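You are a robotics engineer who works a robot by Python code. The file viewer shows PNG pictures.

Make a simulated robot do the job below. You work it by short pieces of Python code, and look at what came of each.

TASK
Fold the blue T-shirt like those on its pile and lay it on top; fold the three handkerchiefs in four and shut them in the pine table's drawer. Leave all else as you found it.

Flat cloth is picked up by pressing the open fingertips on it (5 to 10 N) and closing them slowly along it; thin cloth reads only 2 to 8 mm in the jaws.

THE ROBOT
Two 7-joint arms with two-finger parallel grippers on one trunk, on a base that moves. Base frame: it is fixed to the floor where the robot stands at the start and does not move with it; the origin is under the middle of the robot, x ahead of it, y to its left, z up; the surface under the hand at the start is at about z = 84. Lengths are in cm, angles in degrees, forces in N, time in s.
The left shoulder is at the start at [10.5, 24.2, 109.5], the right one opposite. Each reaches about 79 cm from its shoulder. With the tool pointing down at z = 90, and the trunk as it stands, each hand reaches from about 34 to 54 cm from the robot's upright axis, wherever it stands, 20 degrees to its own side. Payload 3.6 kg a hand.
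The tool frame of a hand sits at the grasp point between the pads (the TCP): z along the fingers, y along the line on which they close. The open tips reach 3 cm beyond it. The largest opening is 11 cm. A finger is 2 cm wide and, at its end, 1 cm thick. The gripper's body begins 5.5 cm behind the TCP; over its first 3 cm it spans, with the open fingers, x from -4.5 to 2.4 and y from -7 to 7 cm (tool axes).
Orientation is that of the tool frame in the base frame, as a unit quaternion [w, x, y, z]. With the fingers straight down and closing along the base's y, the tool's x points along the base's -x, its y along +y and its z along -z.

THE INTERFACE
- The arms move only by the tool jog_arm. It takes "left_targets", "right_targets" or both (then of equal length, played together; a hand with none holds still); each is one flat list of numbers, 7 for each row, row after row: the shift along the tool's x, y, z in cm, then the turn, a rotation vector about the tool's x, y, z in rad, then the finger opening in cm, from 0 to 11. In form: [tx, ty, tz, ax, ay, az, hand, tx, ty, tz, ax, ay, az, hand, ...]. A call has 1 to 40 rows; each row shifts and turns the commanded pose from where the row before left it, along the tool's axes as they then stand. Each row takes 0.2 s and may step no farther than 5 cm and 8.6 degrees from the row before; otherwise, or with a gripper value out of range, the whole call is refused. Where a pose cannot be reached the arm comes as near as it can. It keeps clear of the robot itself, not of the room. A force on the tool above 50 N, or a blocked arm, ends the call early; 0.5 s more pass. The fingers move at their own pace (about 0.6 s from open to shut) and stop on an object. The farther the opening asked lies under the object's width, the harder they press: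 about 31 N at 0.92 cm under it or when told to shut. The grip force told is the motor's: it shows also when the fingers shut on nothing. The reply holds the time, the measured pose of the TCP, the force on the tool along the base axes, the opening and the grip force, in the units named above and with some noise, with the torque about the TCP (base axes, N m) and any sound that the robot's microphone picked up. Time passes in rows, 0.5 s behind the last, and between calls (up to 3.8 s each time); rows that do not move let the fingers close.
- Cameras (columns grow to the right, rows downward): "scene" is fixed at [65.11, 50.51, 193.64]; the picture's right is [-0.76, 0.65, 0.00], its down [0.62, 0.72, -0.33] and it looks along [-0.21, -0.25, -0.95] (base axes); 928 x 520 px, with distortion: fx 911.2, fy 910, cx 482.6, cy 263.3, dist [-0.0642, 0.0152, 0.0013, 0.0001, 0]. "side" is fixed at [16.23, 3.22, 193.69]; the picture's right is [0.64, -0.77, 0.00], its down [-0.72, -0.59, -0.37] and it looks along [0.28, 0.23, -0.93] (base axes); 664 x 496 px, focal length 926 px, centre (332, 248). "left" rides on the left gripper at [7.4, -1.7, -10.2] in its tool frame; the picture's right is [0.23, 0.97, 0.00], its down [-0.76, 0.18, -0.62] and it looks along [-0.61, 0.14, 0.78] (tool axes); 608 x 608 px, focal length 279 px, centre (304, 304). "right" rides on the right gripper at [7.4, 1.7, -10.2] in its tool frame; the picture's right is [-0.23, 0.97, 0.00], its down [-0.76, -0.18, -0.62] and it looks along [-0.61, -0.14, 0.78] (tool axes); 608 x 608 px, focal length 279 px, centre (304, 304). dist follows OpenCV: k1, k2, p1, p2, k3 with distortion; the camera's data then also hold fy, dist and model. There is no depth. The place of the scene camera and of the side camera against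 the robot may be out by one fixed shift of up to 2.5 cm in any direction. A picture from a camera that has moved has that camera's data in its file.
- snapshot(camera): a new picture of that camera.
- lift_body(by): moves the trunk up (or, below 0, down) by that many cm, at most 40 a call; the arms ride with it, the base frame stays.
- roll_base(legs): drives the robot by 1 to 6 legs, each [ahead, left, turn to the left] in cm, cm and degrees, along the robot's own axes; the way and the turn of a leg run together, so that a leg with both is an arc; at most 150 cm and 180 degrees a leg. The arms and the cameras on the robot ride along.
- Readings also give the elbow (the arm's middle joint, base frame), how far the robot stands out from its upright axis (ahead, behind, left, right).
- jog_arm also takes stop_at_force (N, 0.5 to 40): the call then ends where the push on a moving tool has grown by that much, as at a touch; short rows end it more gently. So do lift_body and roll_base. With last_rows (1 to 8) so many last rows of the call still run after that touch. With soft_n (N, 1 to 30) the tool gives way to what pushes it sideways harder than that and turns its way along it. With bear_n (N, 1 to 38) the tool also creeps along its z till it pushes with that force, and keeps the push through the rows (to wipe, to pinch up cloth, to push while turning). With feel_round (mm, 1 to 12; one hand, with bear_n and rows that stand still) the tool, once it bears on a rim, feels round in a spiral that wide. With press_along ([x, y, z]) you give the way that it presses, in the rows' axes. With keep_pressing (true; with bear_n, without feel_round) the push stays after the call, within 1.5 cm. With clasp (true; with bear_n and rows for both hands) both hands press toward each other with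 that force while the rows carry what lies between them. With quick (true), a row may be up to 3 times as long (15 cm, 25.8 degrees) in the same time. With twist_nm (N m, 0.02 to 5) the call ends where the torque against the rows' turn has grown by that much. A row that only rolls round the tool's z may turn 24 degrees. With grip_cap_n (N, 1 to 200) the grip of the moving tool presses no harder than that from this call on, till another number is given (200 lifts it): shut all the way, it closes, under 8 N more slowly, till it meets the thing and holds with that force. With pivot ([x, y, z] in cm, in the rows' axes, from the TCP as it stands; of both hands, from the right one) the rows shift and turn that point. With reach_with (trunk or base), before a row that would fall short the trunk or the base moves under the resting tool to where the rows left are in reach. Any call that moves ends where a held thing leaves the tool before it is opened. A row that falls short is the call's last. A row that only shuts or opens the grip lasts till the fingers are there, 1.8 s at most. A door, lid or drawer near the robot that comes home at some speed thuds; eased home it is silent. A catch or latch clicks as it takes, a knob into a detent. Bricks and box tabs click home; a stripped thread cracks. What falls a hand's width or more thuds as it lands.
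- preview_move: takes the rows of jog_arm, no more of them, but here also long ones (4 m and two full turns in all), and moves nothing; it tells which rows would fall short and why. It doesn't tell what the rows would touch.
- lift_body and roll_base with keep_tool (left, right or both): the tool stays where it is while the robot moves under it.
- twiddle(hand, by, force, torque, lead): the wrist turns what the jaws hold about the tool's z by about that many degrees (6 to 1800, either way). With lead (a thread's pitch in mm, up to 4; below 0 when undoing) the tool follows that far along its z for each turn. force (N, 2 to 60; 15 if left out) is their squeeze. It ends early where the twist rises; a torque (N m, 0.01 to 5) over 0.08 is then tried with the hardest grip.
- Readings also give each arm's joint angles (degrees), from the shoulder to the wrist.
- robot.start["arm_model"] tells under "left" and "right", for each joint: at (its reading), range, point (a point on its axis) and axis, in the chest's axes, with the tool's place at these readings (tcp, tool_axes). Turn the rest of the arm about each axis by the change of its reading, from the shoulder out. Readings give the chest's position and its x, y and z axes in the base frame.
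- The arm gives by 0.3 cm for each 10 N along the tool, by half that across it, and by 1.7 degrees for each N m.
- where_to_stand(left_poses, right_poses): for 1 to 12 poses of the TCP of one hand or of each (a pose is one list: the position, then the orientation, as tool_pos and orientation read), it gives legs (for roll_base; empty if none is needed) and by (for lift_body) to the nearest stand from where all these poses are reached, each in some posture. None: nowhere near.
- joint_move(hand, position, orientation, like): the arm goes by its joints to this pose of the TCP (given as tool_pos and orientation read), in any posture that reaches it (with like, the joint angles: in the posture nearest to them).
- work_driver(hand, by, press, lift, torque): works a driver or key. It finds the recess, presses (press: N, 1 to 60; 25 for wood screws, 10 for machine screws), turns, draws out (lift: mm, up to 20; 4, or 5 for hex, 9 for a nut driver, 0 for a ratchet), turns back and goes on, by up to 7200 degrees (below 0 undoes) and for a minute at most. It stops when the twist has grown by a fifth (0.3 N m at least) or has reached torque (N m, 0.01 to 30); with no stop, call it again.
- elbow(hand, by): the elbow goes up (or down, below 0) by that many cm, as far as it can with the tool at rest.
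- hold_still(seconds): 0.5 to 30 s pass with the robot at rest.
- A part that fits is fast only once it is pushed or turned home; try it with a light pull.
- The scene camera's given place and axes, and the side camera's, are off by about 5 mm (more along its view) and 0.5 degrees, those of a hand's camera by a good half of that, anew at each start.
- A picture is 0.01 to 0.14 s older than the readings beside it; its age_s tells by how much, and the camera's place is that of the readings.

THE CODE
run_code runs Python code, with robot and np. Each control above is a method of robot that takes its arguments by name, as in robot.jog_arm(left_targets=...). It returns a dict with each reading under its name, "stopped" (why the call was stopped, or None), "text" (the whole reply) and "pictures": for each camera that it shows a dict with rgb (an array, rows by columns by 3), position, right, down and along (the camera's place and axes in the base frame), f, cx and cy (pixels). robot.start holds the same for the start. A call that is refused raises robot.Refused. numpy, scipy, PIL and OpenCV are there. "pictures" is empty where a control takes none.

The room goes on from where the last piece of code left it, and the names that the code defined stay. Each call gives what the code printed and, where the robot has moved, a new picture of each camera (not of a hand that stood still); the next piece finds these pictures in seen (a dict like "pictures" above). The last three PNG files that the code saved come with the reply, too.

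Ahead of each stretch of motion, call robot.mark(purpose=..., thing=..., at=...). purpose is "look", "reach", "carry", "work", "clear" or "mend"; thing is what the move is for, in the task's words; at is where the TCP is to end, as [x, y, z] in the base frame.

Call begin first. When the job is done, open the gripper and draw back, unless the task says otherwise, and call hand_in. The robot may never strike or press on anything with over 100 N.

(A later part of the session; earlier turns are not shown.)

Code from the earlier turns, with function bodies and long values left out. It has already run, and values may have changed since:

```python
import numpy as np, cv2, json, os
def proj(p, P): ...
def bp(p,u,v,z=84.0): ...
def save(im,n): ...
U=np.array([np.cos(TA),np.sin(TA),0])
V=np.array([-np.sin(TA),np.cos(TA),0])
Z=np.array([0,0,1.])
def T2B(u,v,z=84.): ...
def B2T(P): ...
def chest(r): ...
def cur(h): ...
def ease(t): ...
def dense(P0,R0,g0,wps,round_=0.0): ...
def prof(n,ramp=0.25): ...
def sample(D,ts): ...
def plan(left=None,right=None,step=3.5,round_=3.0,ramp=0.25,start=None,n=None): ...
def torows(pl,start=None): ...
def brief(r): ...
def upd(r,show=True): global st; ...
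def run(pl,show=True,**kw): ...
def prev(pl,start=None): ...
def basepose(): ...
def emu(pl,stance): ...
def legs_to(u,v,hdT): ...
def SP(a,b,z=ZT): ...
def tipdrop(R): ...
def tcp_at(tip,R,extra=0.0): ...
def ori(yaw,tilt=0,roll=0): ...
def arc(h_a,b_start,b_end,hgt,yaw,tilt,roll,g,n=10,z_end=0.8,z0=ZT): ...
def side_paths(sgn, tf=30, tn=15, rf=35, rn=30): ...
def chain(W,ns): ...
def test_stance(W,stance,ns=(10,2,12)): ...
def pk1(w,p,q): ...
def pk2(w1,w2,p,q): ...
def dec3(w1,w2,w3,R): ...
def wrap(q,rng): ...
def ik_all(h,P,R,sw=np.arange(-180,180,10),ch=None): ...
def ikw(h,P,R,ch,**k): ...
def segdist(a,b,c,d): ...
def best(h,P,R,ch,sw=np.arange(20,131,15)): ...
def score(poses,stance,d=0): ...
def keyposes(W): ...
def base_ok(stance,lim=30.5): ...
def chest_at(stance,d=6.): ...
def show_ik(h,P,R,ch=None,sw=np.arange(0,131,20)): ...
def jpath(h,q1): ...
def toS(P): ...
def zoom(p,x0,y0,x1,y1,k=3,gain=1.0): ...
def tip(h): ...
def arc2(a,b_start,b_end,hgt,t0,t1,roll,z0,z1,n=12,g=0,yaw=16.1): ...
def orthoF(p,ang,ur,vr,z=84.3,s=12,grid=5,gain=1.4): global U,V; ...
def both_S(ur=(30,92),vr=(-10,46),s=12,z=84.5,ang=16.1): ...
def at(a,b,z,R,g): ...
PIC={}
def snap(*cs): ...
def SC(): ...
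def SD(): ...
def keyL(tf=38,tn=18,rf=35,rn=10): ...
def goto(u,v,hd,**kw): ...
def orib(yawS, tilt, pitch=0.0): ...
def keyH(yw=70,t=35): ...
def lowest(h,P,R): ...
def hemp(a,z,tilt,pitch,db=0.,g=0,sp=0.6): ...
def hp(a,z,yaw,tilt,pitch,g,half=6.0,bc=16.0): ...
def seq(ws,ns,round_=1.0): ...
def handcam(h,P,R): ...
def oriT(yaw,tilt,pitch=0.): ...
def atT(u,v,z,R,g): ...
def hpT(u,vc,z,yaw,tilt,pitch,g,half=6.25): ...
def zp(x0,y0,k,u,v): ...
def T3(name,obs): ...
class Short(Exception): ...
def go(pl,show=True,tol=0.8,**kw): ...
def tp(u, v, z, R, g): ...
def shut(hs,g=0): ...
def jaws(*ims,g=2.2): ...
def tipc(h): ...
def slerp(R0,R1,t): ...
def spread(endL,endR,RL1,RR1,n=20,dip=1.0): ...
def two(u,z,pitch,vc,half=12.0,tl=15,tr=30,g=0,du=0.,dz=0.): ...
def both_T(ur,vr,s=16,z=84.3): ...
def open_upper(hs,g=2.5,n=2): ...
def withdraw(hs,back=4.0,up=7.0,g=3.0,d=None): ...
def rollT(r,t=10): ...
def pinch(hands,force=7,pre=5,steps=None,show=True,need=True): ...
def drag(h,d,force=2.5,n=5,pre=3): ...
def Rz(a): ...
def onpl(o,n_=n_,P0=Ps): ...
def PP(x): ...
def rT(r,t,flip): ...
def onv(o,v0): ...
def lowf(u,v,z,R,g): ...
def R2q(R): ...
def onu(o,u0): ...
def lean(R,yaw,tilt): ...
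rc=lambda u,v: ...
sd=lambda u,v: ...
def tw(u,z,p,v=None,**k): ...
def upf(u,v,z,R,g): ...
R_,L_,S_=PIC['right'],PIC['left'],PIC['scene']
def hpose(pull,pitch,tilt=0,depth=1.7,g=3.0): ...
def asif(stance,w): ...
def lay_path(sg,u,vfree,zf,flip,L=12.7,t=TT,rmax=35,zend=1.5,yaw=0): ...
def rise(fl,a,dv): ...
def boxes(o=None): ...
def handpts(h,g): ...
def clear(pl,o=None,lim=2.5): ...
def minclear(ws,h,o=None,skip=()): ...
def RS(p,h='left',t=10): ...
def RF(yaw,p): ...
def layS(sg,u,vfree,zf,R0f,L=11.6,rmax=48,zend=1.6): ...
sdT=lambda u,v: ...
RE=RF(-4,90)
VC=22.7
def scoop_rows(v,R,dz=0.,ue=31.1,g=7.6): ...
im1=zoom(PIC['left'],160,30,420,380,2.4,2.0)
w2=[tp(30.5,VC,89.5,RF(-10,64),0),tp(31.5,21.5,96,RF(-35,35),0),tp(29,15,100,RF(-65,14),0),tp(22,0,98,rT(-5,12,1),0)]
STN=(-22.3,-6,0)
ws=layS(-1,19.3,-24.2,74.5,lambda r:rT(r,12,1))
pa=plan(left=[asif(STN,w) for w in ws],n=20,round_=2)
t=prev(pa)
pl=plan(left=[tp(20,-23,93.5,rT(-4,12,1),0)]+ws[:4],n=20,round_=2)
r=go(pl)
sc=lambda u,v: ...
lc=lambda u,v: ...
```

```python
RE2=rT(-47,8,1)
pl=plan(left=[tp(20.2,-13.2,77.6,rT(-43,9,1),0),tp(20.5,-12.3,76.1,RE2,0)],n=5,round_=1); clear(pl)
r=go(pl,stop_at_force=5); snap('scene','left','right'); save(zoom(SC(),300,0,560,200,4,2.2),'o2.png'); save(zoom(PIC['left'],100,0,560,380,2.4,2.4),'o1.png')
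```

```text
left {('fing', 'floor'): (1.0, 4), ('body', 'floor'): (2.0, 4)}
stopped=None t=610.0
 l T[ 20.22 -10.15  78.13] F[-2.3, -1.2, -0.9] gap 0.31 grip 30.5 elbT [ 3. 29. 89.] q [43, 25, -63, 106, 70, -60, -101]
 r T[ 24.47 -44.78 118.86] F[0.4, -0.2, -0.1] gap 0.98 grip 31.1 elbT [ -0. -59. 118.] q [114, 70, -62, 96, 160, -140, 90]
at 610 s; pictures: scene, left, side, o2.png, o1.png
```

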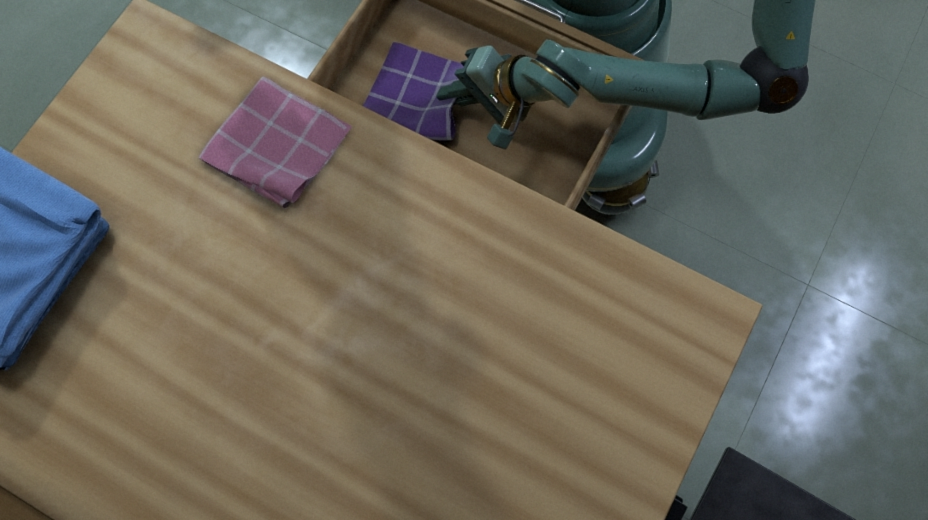

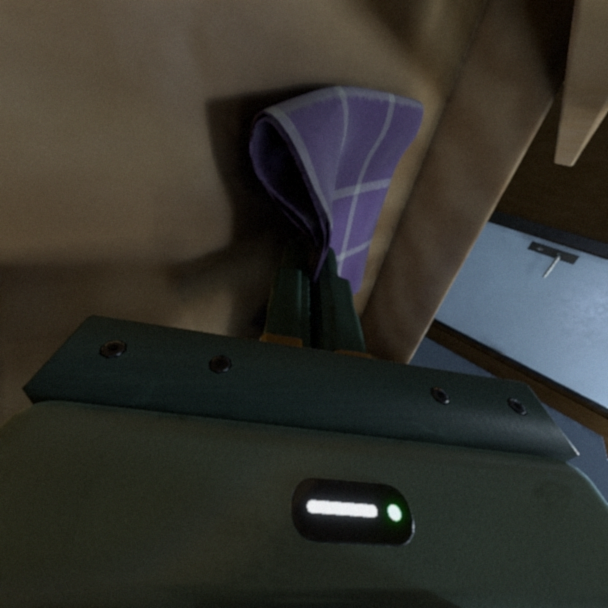

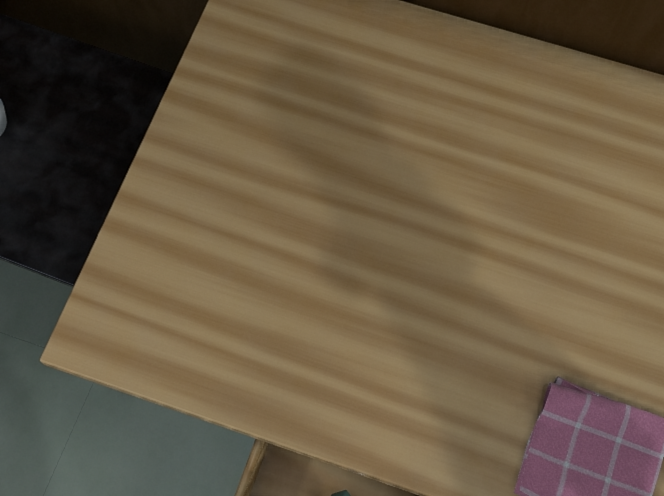

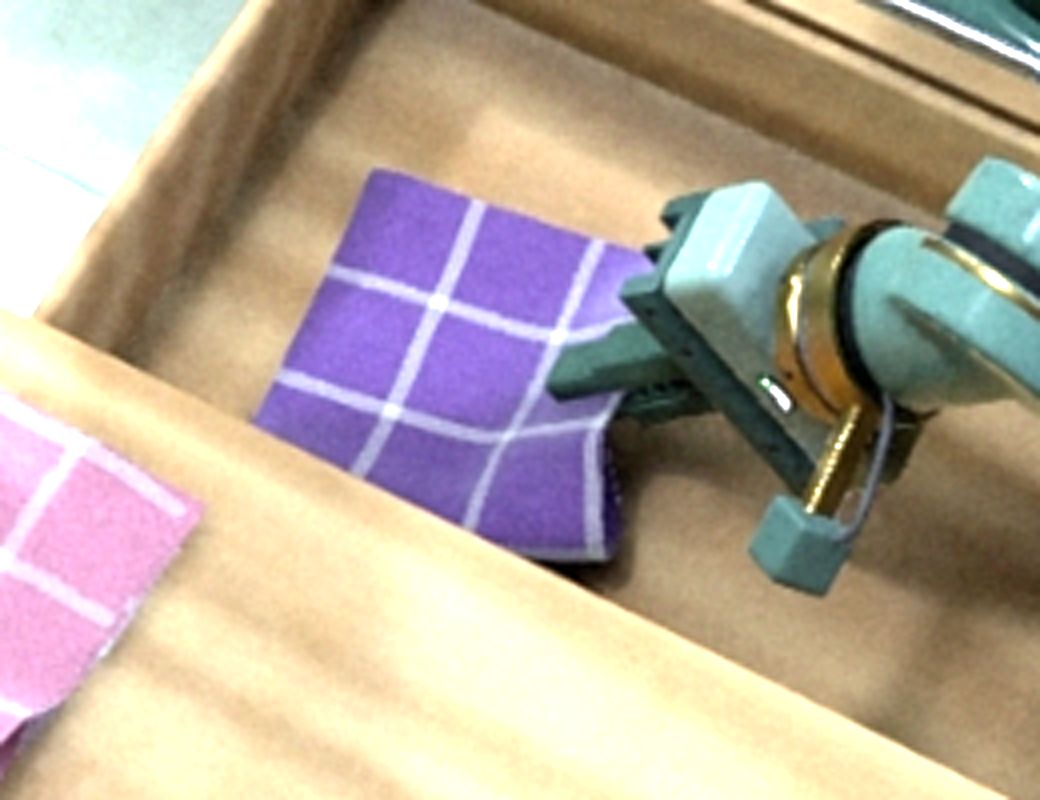

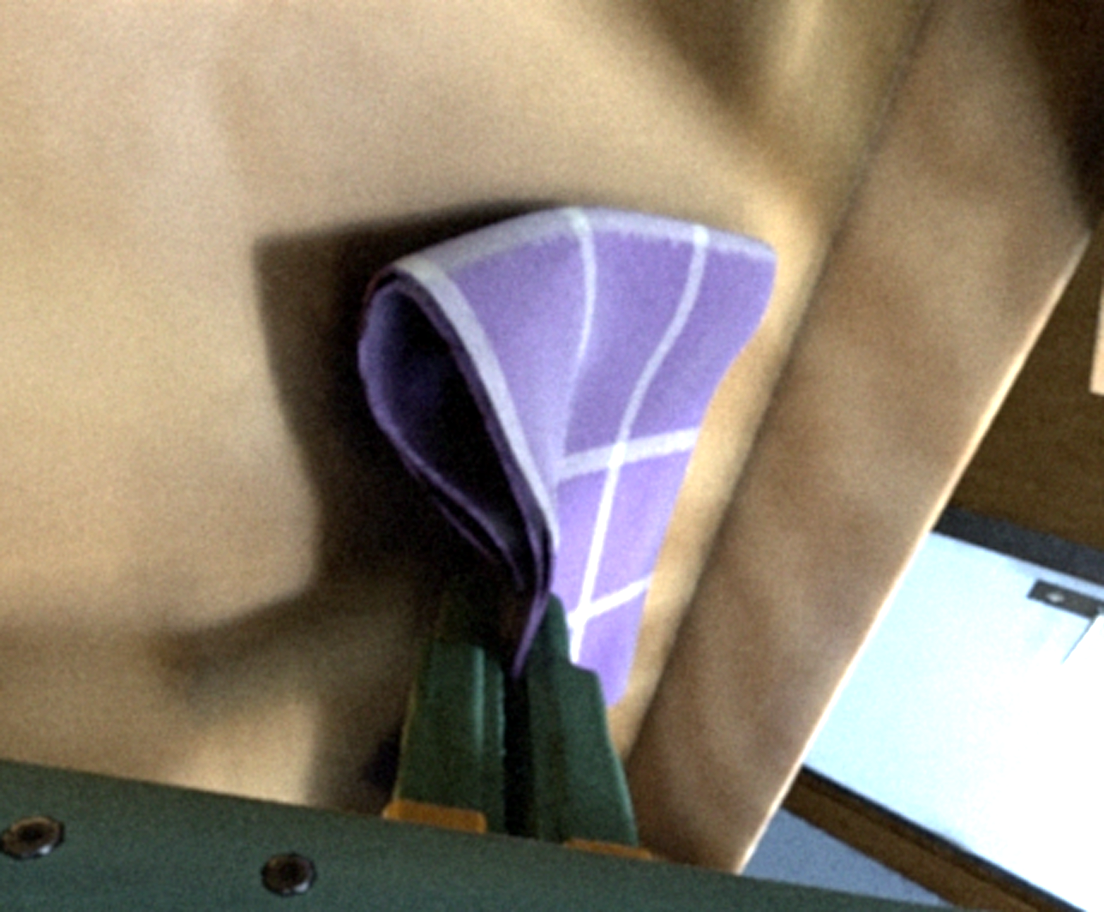

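```python
go(plan(left=[tp(20.5,-12.2,75.6,RE2,0)],n=2),show=False,stop_at_force=5)
robot.mark(purpose='clear',thing='purple handkerchief',at=[float(x) for x in T2B(24,-2,97)])
go(open_upper(['left']),show=False)
P,R=cur('left')
pl=plan(left=[(P+V*4.0+Z*0.4-U*0.5,R,3),(P+V*5.5+Z*5-U*0.6,R,3),tp(23,-4,94,rT(-52,14,1),4)],n=11,round_=1.5); clear(pl)
go(pl); snap('scene','side','left','right'); save(zoom(SC(),300,0,560,200,4,2.2),'o2.png'); save(zoom(PIC['left'],0,0,608,400,1.7,2.4),'o1.png')
```

```text
left {('fing', 'floor'): (0.3, 0), ('body', 'floor'): (2.4, 0)}
stopped=None t=614.2
 l T[22.21 -1.58 95.74] F[-2.4, -1.3, -1.1] gap 3.93 grip 0.0 elbT [ 5. 38. 98.] q [57, 43, -52, 127, 88, -68, -86]
 r T[ 24.48 -44.77 118.86] F[0.1, -0.1, 0.1] gap 0.98 grip 30.1 elbT [ -0. -59. 118.] q [114, 70, -62, 96, 160, -140, 90]
at 614 s; pictures: scene, left, side, o2.png, o1.png
```

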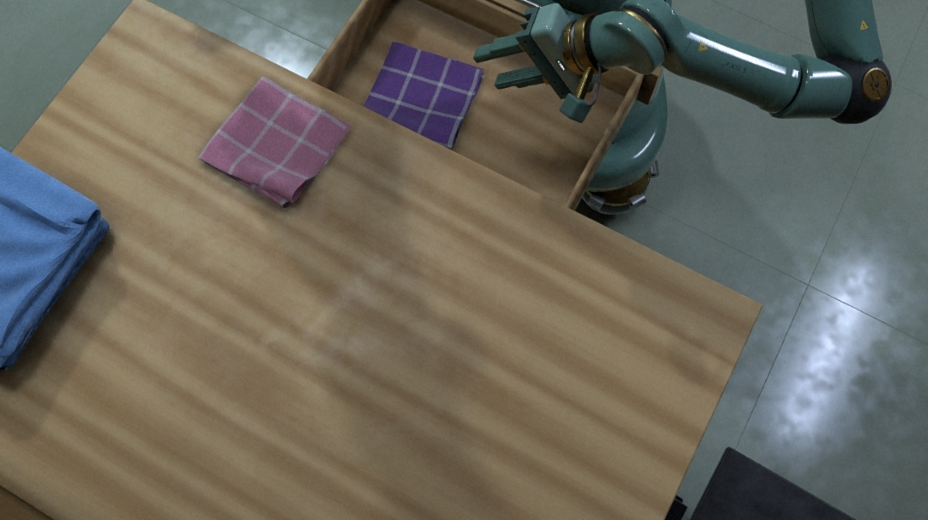

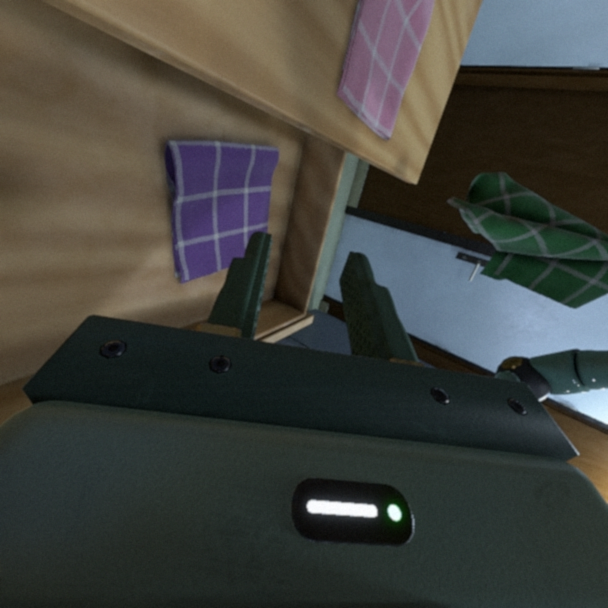

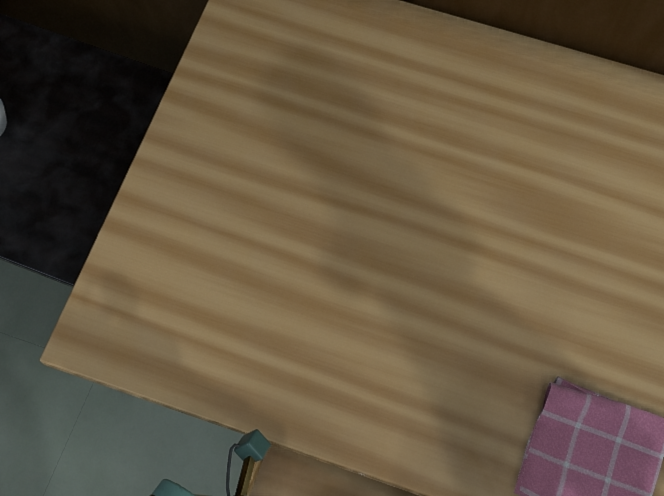

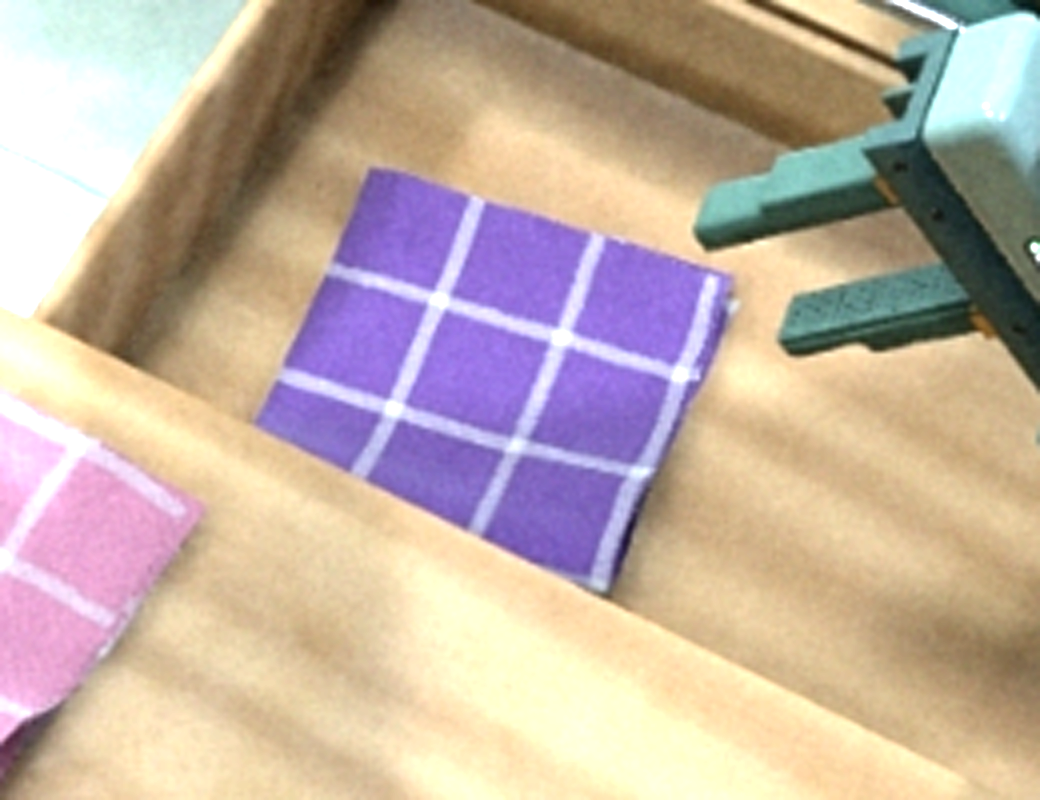

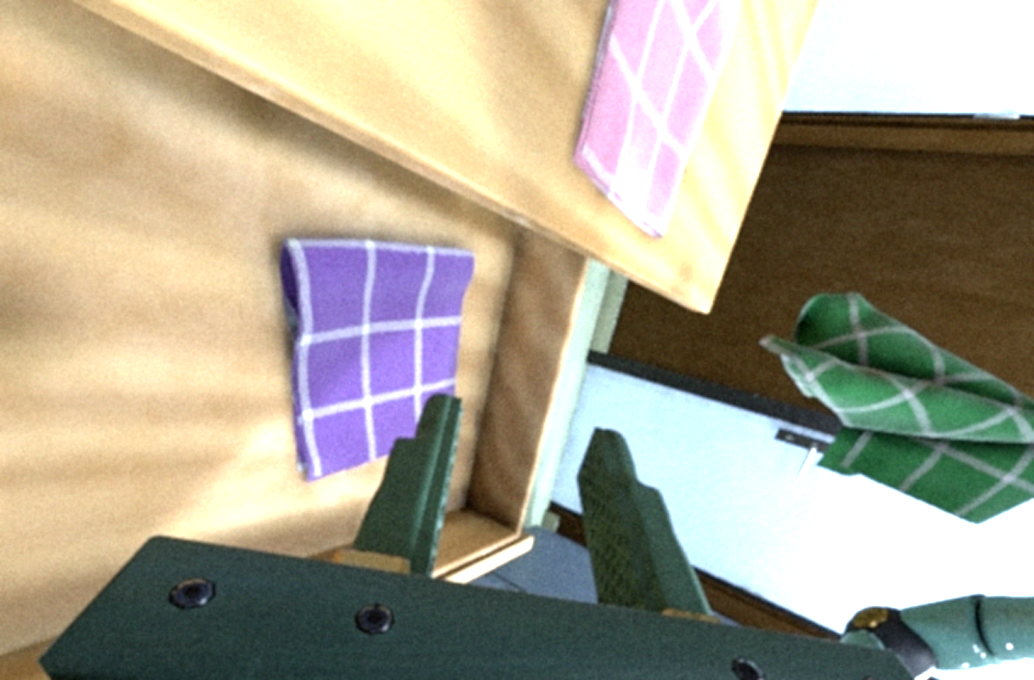

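```python
for px in [(78,325),(72,222),(108,212),(108,110)]: print('wall foot',B2T(bp(L_,*px,0)).round(0))
print(base_ok((-9.5,33,0)),base_ok((-16,30,0)))
save(np.hstack([zoom(PIC['left'],430,150,608,330,5,2.6),zoom(PIC['right'],170,55,350,235,5,2.6)]),'o1.png')
for px in [(448,200),(483,271)]:
    for q in [(248,70),(271,86),(324,124)]:
        T3(str((px,q)),[(PIC['left'],)+px,(PIC['right'],)+q])
print(B2T(tipc('right')))
```

```text
wall foot [-47. 128.   0.]
wall foot [  5. 126.  -0.]
wall foot [ 14. 109.   0.]
wall foot [ 51. 107.   0.]
True True
((448, 200), (248, 70)) [ 25.3 -41.2  93.4] [3.61 3.61]
((448, 200), (271, 86)) [ 26.1 -39.5  93.7] [2.73 2.73]
((448, 200), (324, 124)) [ 28.2 -35.2  94.9] [0.37 0.37]
((483, 271), (248, 70)) [ 20.  -42.4 102.7] [0.26 0.26]
((483, 271), (271, 86)) [ 20.7 -41.1 102.8] [0.29 0.29]
((483, 271), (324, 124)) [ 22.5 -37.8 103.3] [1.79 1.79]
[ 25.24729357 -44.01441285 116.06067271]
at 614 s; pictures: o1.png
```

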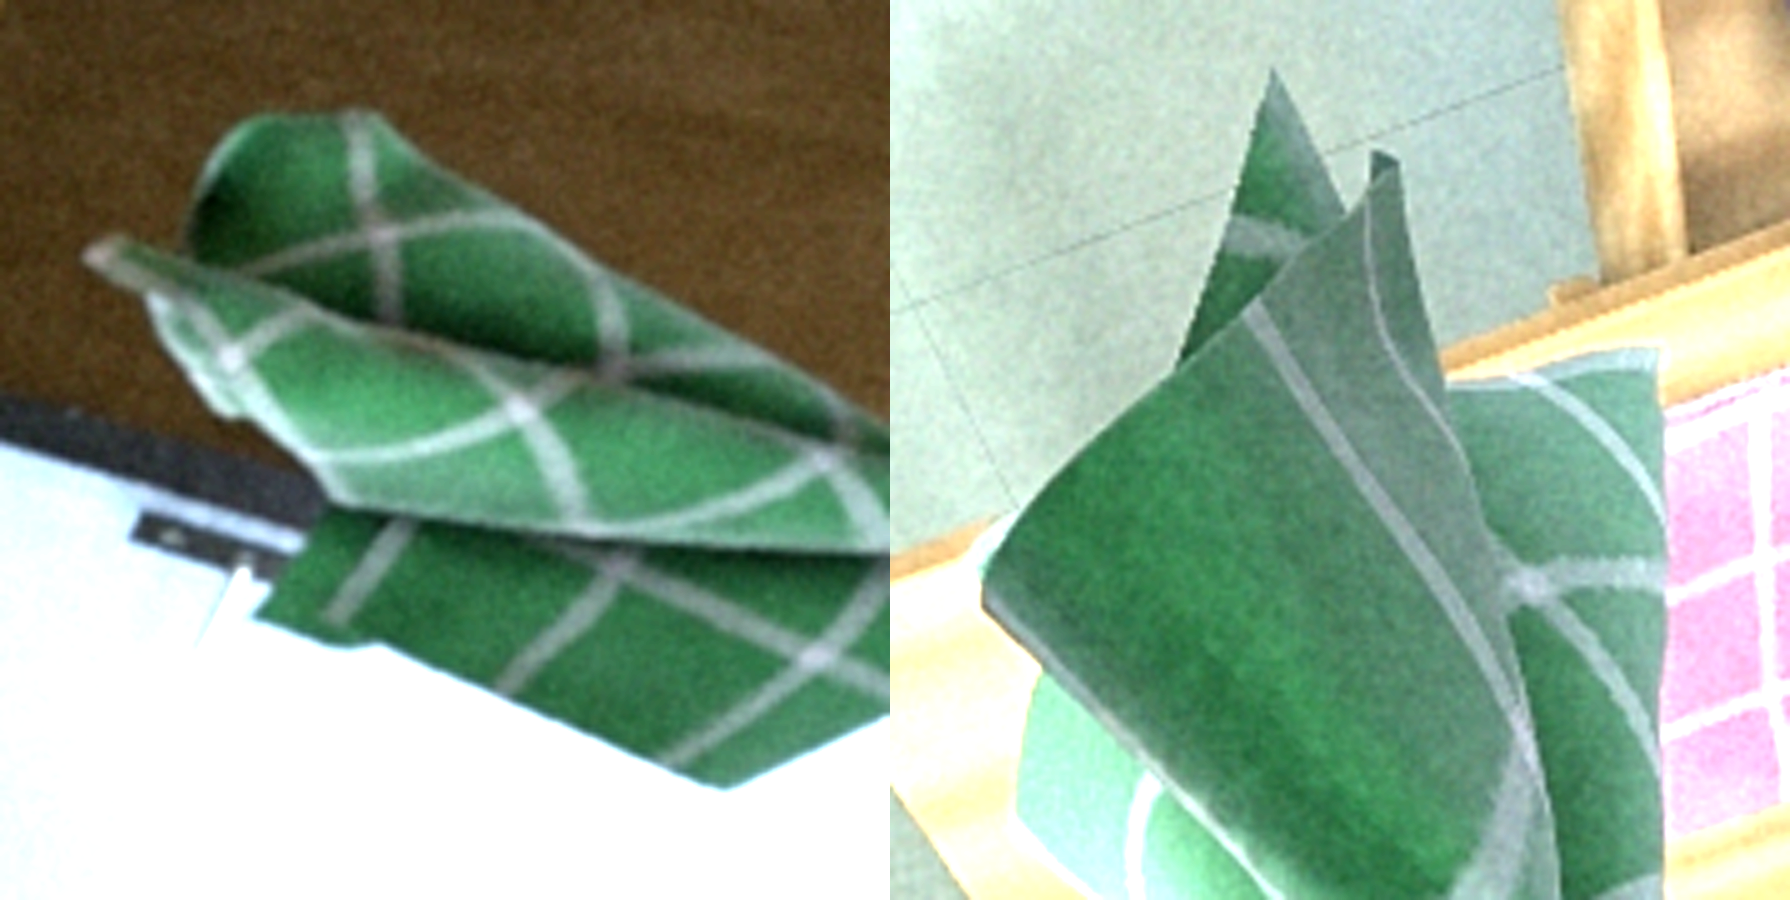

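```python
STN=(-9.5,33,0)
RR1=rT(22,22,0); RL1=oriT(-95,70)
wr=[tp(42,11,122,RR1,0)]; C=T2B(45,19.8,100.8); wl=[(C-14*RL1[:,2],RL1,3.5)]
t=prev(plan(right=[asif(STN,w) for w in wr],left=[asif(STN,w) for w in wl],n=16)); print(t[:300])
if not t.startswith('every'): raise Short('no')
robot.mark(purpose='mend',thing='green handkerchief',at=[float(x) for x in C])
b,hd=basepose(); Rb=Rz(-hd); l1=Rb@(T2B(-22,23,0)-b); l2=Rb@(T2B(STN[0],STN[1],0)-T2B(-22,23,0))
r=upd(robot.roll_base(legs=[[float(l1[0]),float(l1[1]),0],[float(l2[0]),float(l2[1]),0]])); print(B2T(basepose()[0]),basepose()[1]-20.8)
pl=plan(right=wr,left=wl,n=16); clear(pl)
go(pl); upd(robot.hold_still(seconds=0.8),False); snap('scene','side','left','right')
```

```text
every row is in reach
stopped=None t=618.2
 l T[35.04 38.65 95.72] F[-2.5, -1.3, -0.9] gap 3.93 grip 0.0 elbT [18. 78. 98.] q [57, 42, -52, 127, 88, -68, -86]
 r T[ 37.46  -4.54 118.88] F[0.3, -0.3, -0.3] gap 0.98 grip 30.2 elbT [ 13. -19. 118.] q [114, 70, -62, 96, 160, -140, 90]
[-9.49339921 34.06108001  0.        ] 0.3999999999999986
left {}
right {}
stopped=None t=622.4
 l T[ 46.23  32.92 105.54] F[-2.5, -1.3, -0.5] gap 3.64 grip 0.1 elbT [ 27.  69. 104.] q [78, 25, -56, 83, 138, -72, -33]
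 r T[ 40.96   9.95 124.5 ] F[0.3, -0.6, 0.1] gap 0.98 grip 30.1 elbT [ 20. -13. 121.] q [118, 51, -59, 98, 148, -127, 104]
at 623 s; pictures: scene, right, left, side
```

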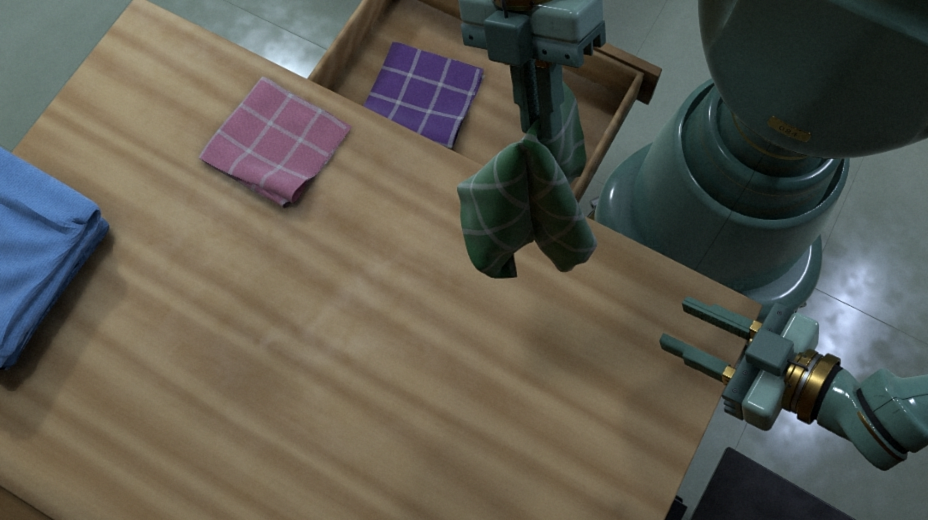

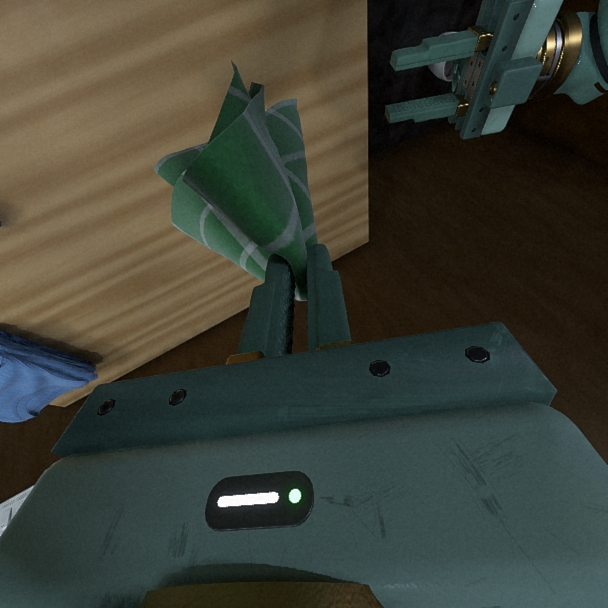

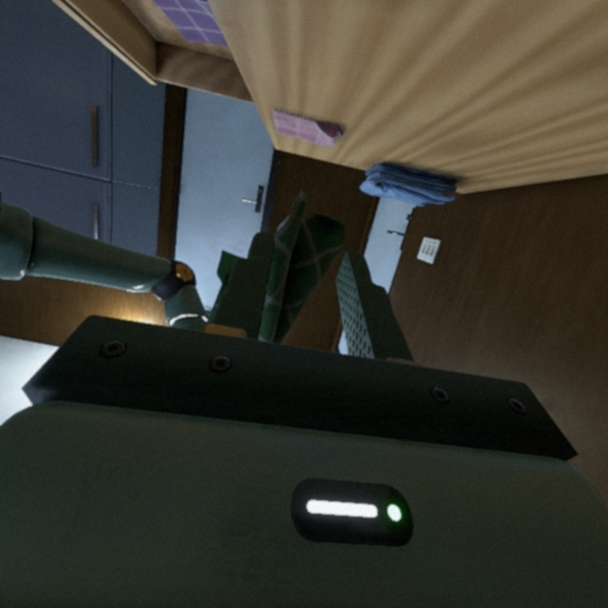

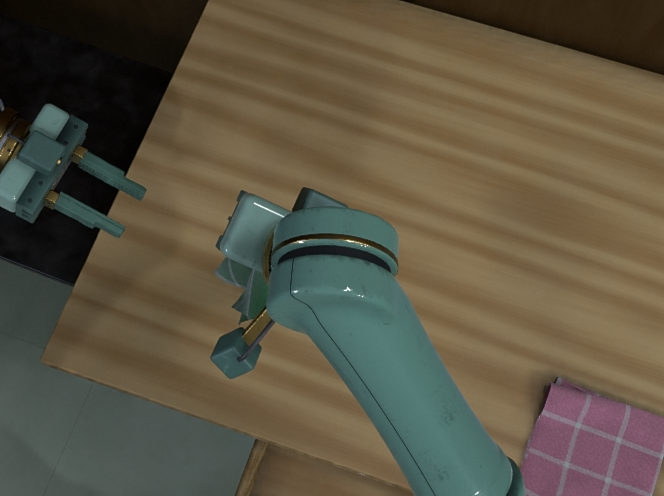

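```python
save(np.hstack([zoom(PIC['left'],240,170,380,330,5,4.0),zoom(PIC['right'],190,50,330,210,5,2.4)]),'o1.png')
save(np.hstack([zoom(SC(),470,150,610,300,5,3.2),zoom(SD(),180,200,320,350,5,1.8)]),'o2.png')
T3('c',[(PIC['left'],303,193),(PIC['right'],296,99)])
```

```text
c [ 44.9  20.1 100.6] [0.01 0.01]
at 623 s; pictures: o1.png, o2.png
```

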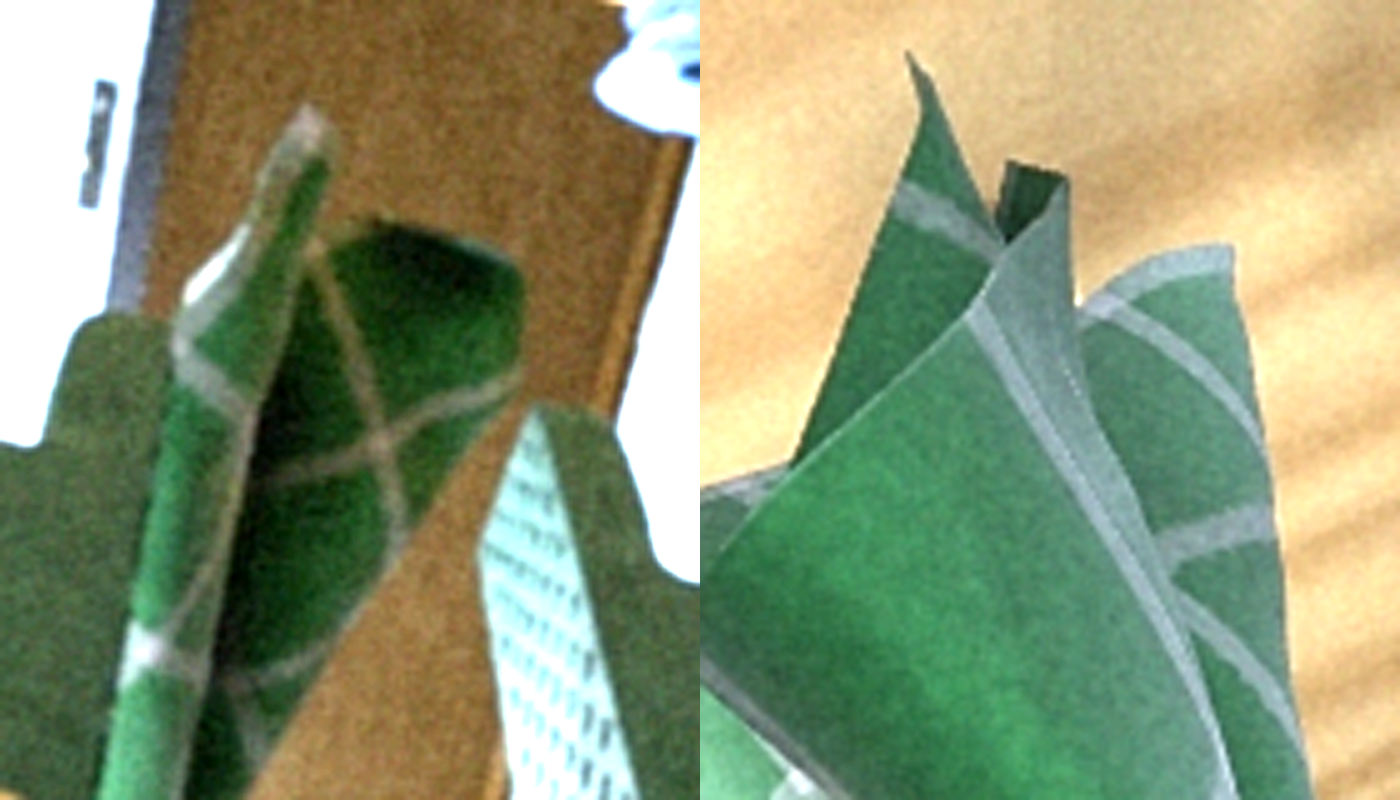

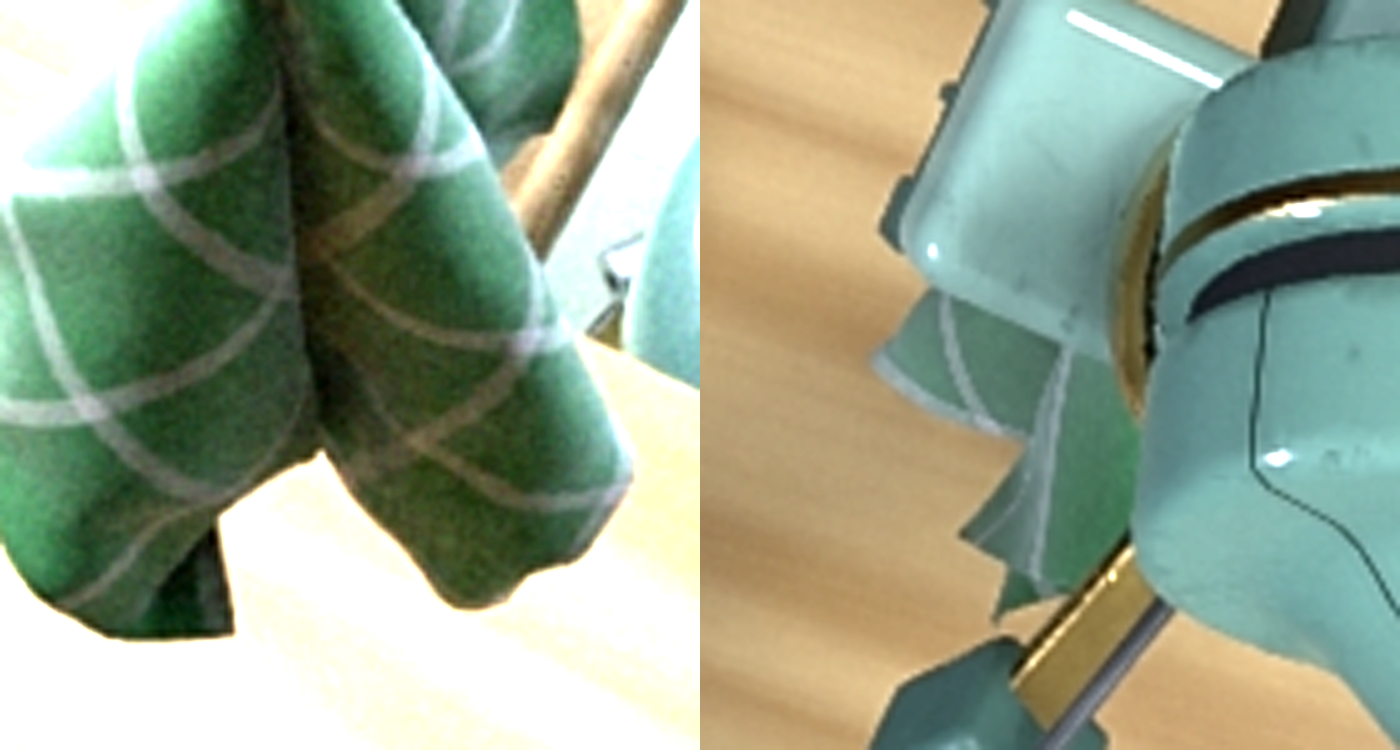

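```python
X=T2B(44.9,20.1,100.6)
print((proj(SC(),X)-[470,150])*5,(proj(SD(),X)-[180,200])*5+[700,0])
sc=lambda u,v:(SC(),)+zp(470,150,5,u,v); lc=lambda u,v:(PIC['left'],)+zp(240,170,5,u,v); rc=lambda u,v:(PIC['right'],)+zp(190,50,5,u-700,v); sd=lambda u,v:(SD(),)+zp(180,200,5,u-700,v)
T3('tip',[rc(1232,247),sd(872,360)]); T3('hem line1',[rc(1092,305),sd(985,425)])
T3('n1',[rc(1067,178),sd(960,537)]); T3('n2',[rc(910,52),sd(995,620)])
for a in [(470,608),(590,550),(632,475)]:
    for b in [(305,105),(185,300),(215,260)]: T3(str((a,b)),[sc(*a),lc(*b)])
save(zoom(SC(),520,200,610,285,11,3.4),'o2.png'); save(zoom(PIC['left'],262,180,325,270,11,4.5),'o1.png')
```

```text
[596.14880174 650.88540095] [891.99133424 320.23141605]
tip [ 43.   19.1 104.3] [0.29 0.29]
hem line1 [ 41.3  15.5 107.6] [0.37 0.37]
n1 [ 37.7  14.3 112.6] [0.23 0.23]
n2 [ 37.3  13.8 108.7] [0.25 0.25]
((470, 608), (305, 105)) [ 44.8  17.2 100.2] [0.33 0.33]
((470, 608), (185, 300)) [ 44.6  17.6 103.7] [1.67 1.67]
((470, 608), (215, 260)) [ 44.7  17.5 103. ] [1.34 1.34]
((590, 550), (305, 105)) [ 43.8  18.9 100.7] [0.83 0.83]
((590, 550), (185, 300)) [ 43.6  19.1 103.9] [0.47 0.47]
((590, 550), (215, 260)) [ 43.7  19.1 103.3] [0.15 0.15]
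((632, 475), (305, 105)) [ 43.   19.  101.1] [1.76 1.76]
((632, 475), (185, 300)) [ 42.8  19.1 104.3] [0.42 0.42]
((632, 475), (215, 260)) [ 42.8  19.1 103.6] [0.75 0.75]
at 623 s; pictures: o2.png, o1.png
```

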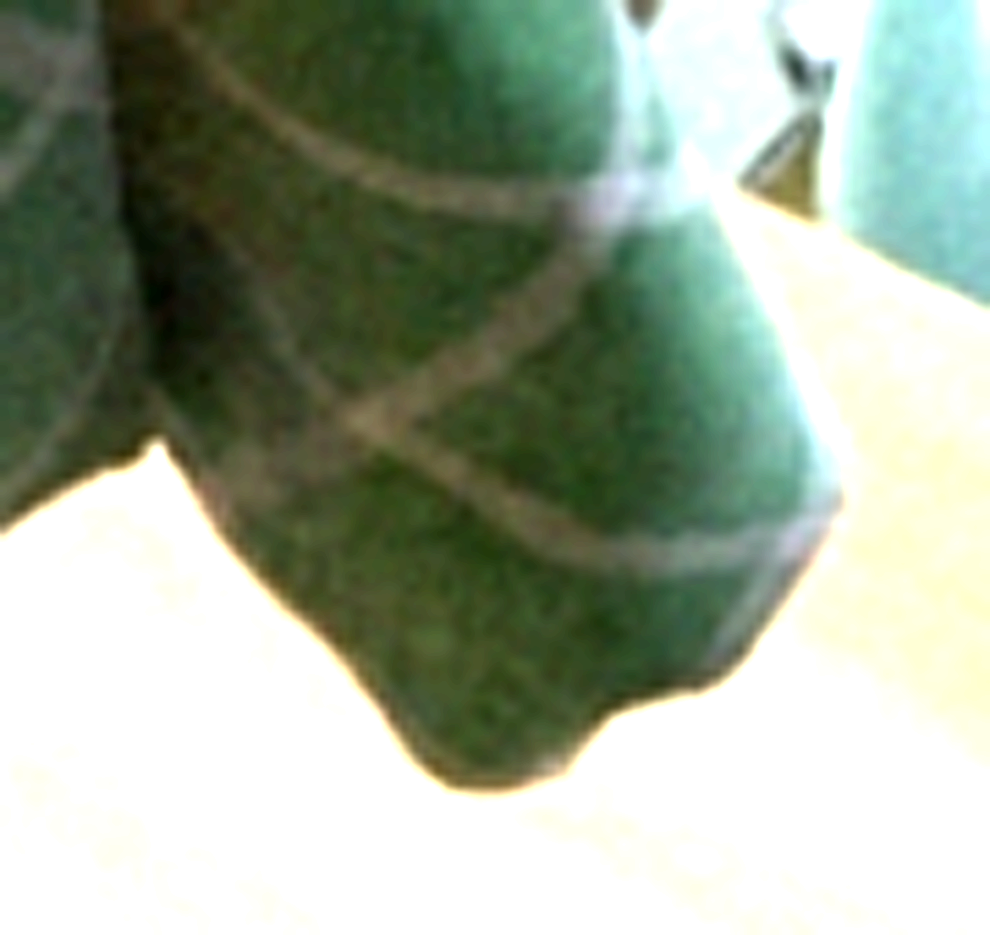

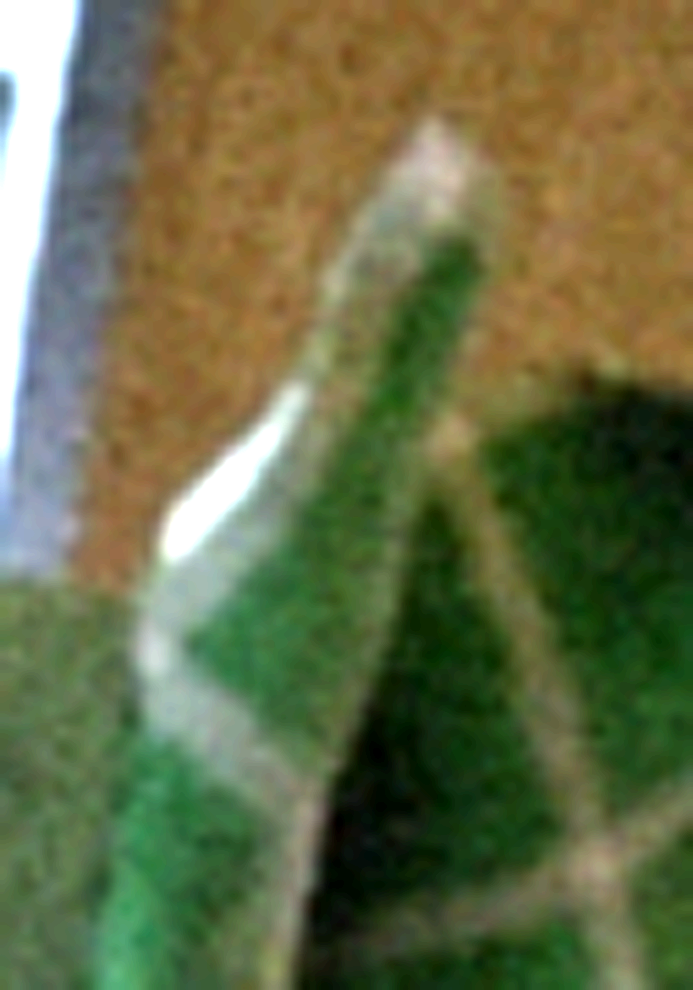

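```python
G=T2B(44.8,15.8,101.2)
for tl in (100,92,84):
    RL=oriT(-92,tl); d=RL[:,2]
    pl=plan(left=[(G-9*d-Z*0.3,RL,3.6),(G-3*d,RL,3.6)],n=10,round_=2); t=prev(pl); print(tl,t[:200],lowest('left',G-3*d,RL))
    if t.startswith('every'): break
robot.mark(purpose='mend',thing='green handkerchief, a corner',at=[float(x) for x in G-3*d])
go(pl); snap('scene','side','left','right')
save(np.hstack([zoom(PIC['left'],225,170,395,350,4,3.5),zoom(SC(),520,180,655,315,720/135,2.6)[:720]]),'o1.png')
```

```text
100 every row is in reach (np.float64(96.8), np.float64(89.2), np.float64(92.4))
stopped=None t=625.9
 l T[ 44.88  18.83 100.66] F[-2.3, -1.3, -0.6] gap 3.64 grip 0.1 elbT [23. 56. 93.] q [57, -1, -45, 68, 138, -57, -66]
 r T[ 40.97   9.98 124.55] F[0.3, -0.6, -0.1] gap 0.98 grip 30.6 elbT [ 20. -13. 121.] q [118, 51, -59, 97, 148, -126, 103]
at 626 s; pictures: scene, left, side, o1.png
```

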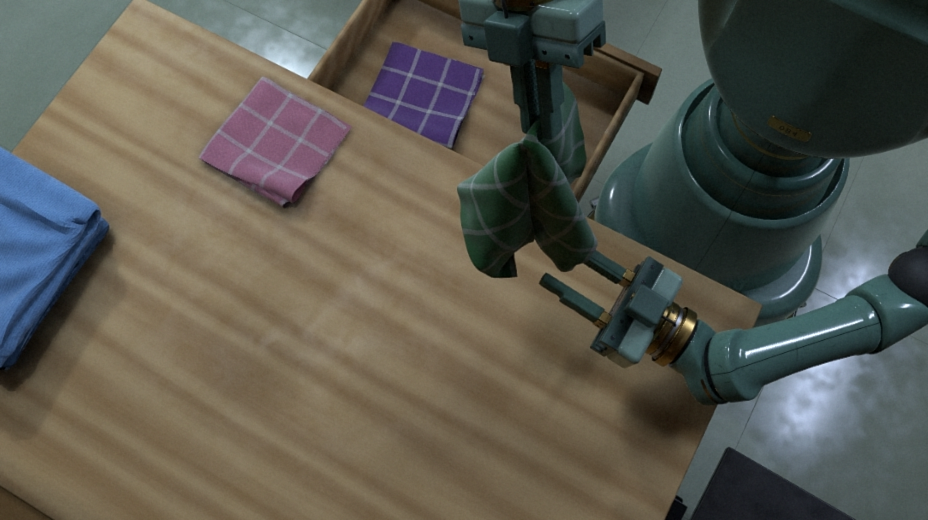

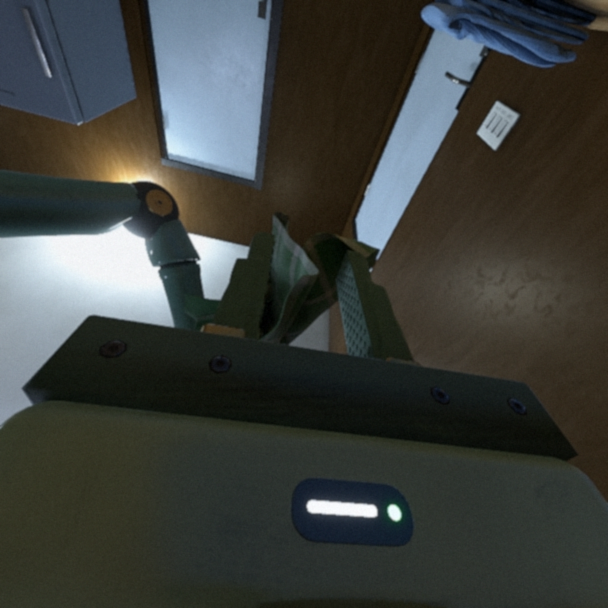

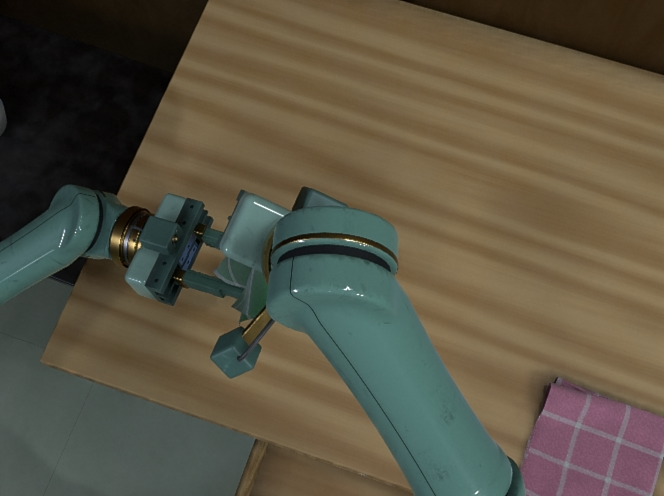

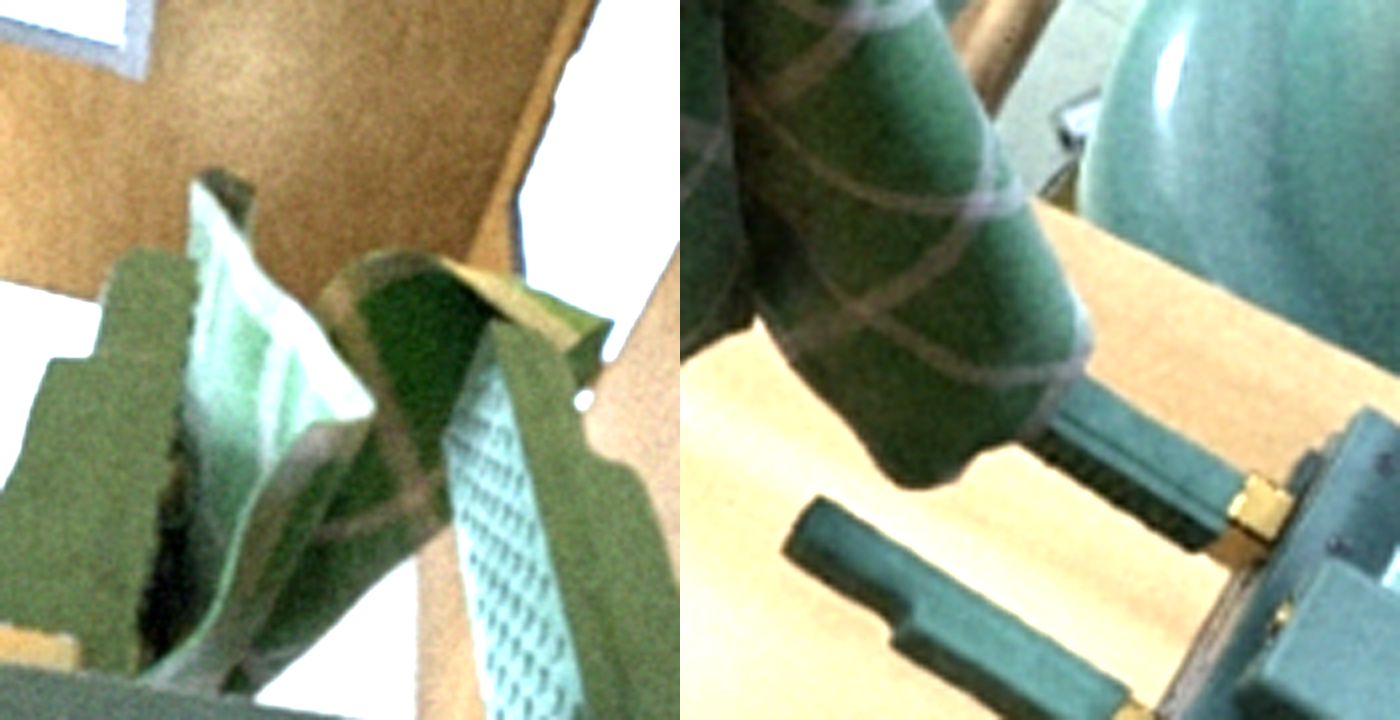

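```python
pL=PIC['left']; lc2=lambda u,v:(pL,)+zp(225,170,4,u,v); sc2=lambda u,v:(SC(),)+zp(520,180,720/135,u-680,v)
print((proj(pL,T2B(44.8,17.2,100.2))-[225,170])*4,(proj(pL,T2B(43,19.1,104.3))-[225,170])*4)
X=T3('corner',[lc2(373,410),sc2(915,485)]); X2=T3('corner b',[lc2(373,410),sc2(950,480)]); X3=T3('corner c',[lc2(373,410),sc2(885,470)])
T3('hem',[lc2(285,335),sc2(795,355)]); T3('far',[lc2(195,180),sc2(765,325)]); T3('h1',[lc2(270,460),sc2(1020,437)])
P,R=cur('left')
for x in (X,X2,X3): print('tool',(R.T@(T2B(*x)-P)).round(1))
```

```text
[328.31103204 364.98235465] [118.19163055 652.96728945]
corner [ 45.4  17.2 100.8] [0.1 0.1]
corner b [ 45.1  17.7 100.4] [0.33 0.33]
corner c [ 45.5  16.6 101.3] [0.07 0.07]
hem [ 44.5  14.  102.4] [0.07 0.07]
far [ 43.1  13.  100.5] [0.51 0.51]
h1 [ 43.9  18.5 100.9] [0.45 0.45]
tool [0.2 0.6 1.6]
tool [0.4 0.2 1. ]
tool [-0.2  0.7  2.3]
at 626 s; pictures: none, as the robot has not moved
```

```python
P,R=cur('left'); P2=P+Z*0.6+U*0.2
go({'left':[(P2,R,2.4),(P2,R,1.0),(P2,R,0)]},show=False); r=shut(['left']); snap('scene','left')
save(np.hstack([zoom(PIC['left'],225,170,395,350,4,3.5),zoom(SC(),520,180,655,315,720/135,2.6)[:720]]),'o1.png')
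print(np.linalg.norm(tipc('left')-tipc('right')))
for RL1,pos in [(oriT(-90,35,15),(42,24,124)),(oriT(-90,25,20),(42,26,125))]:
    pl=spread(pos,(42,5,119),RL1,rT(35,20,0),n=20); print(prev(pl)[:200])
```

```text
stopped=None t=631.7
 l T[ 45.02  18.83 101.25] F[-2.1, -1.5, -0.7] gap 0.20 grip 3.8 elbT [24. 56. 94.] q [58, -1, -45, 69, 138, -56, -65]
 r T[ 40.97   9.98 124.55] F[0.6, -0.2, 0.0] gap 0.98 grip 30.7 elbT [ 20. -13. 121.] q [118, 51, -59, 98, 148, -126, 103]
20.968397279143204
every row is in reach
every row is in reach
at 632 s; pictures: scene, left, side, o1.png
```

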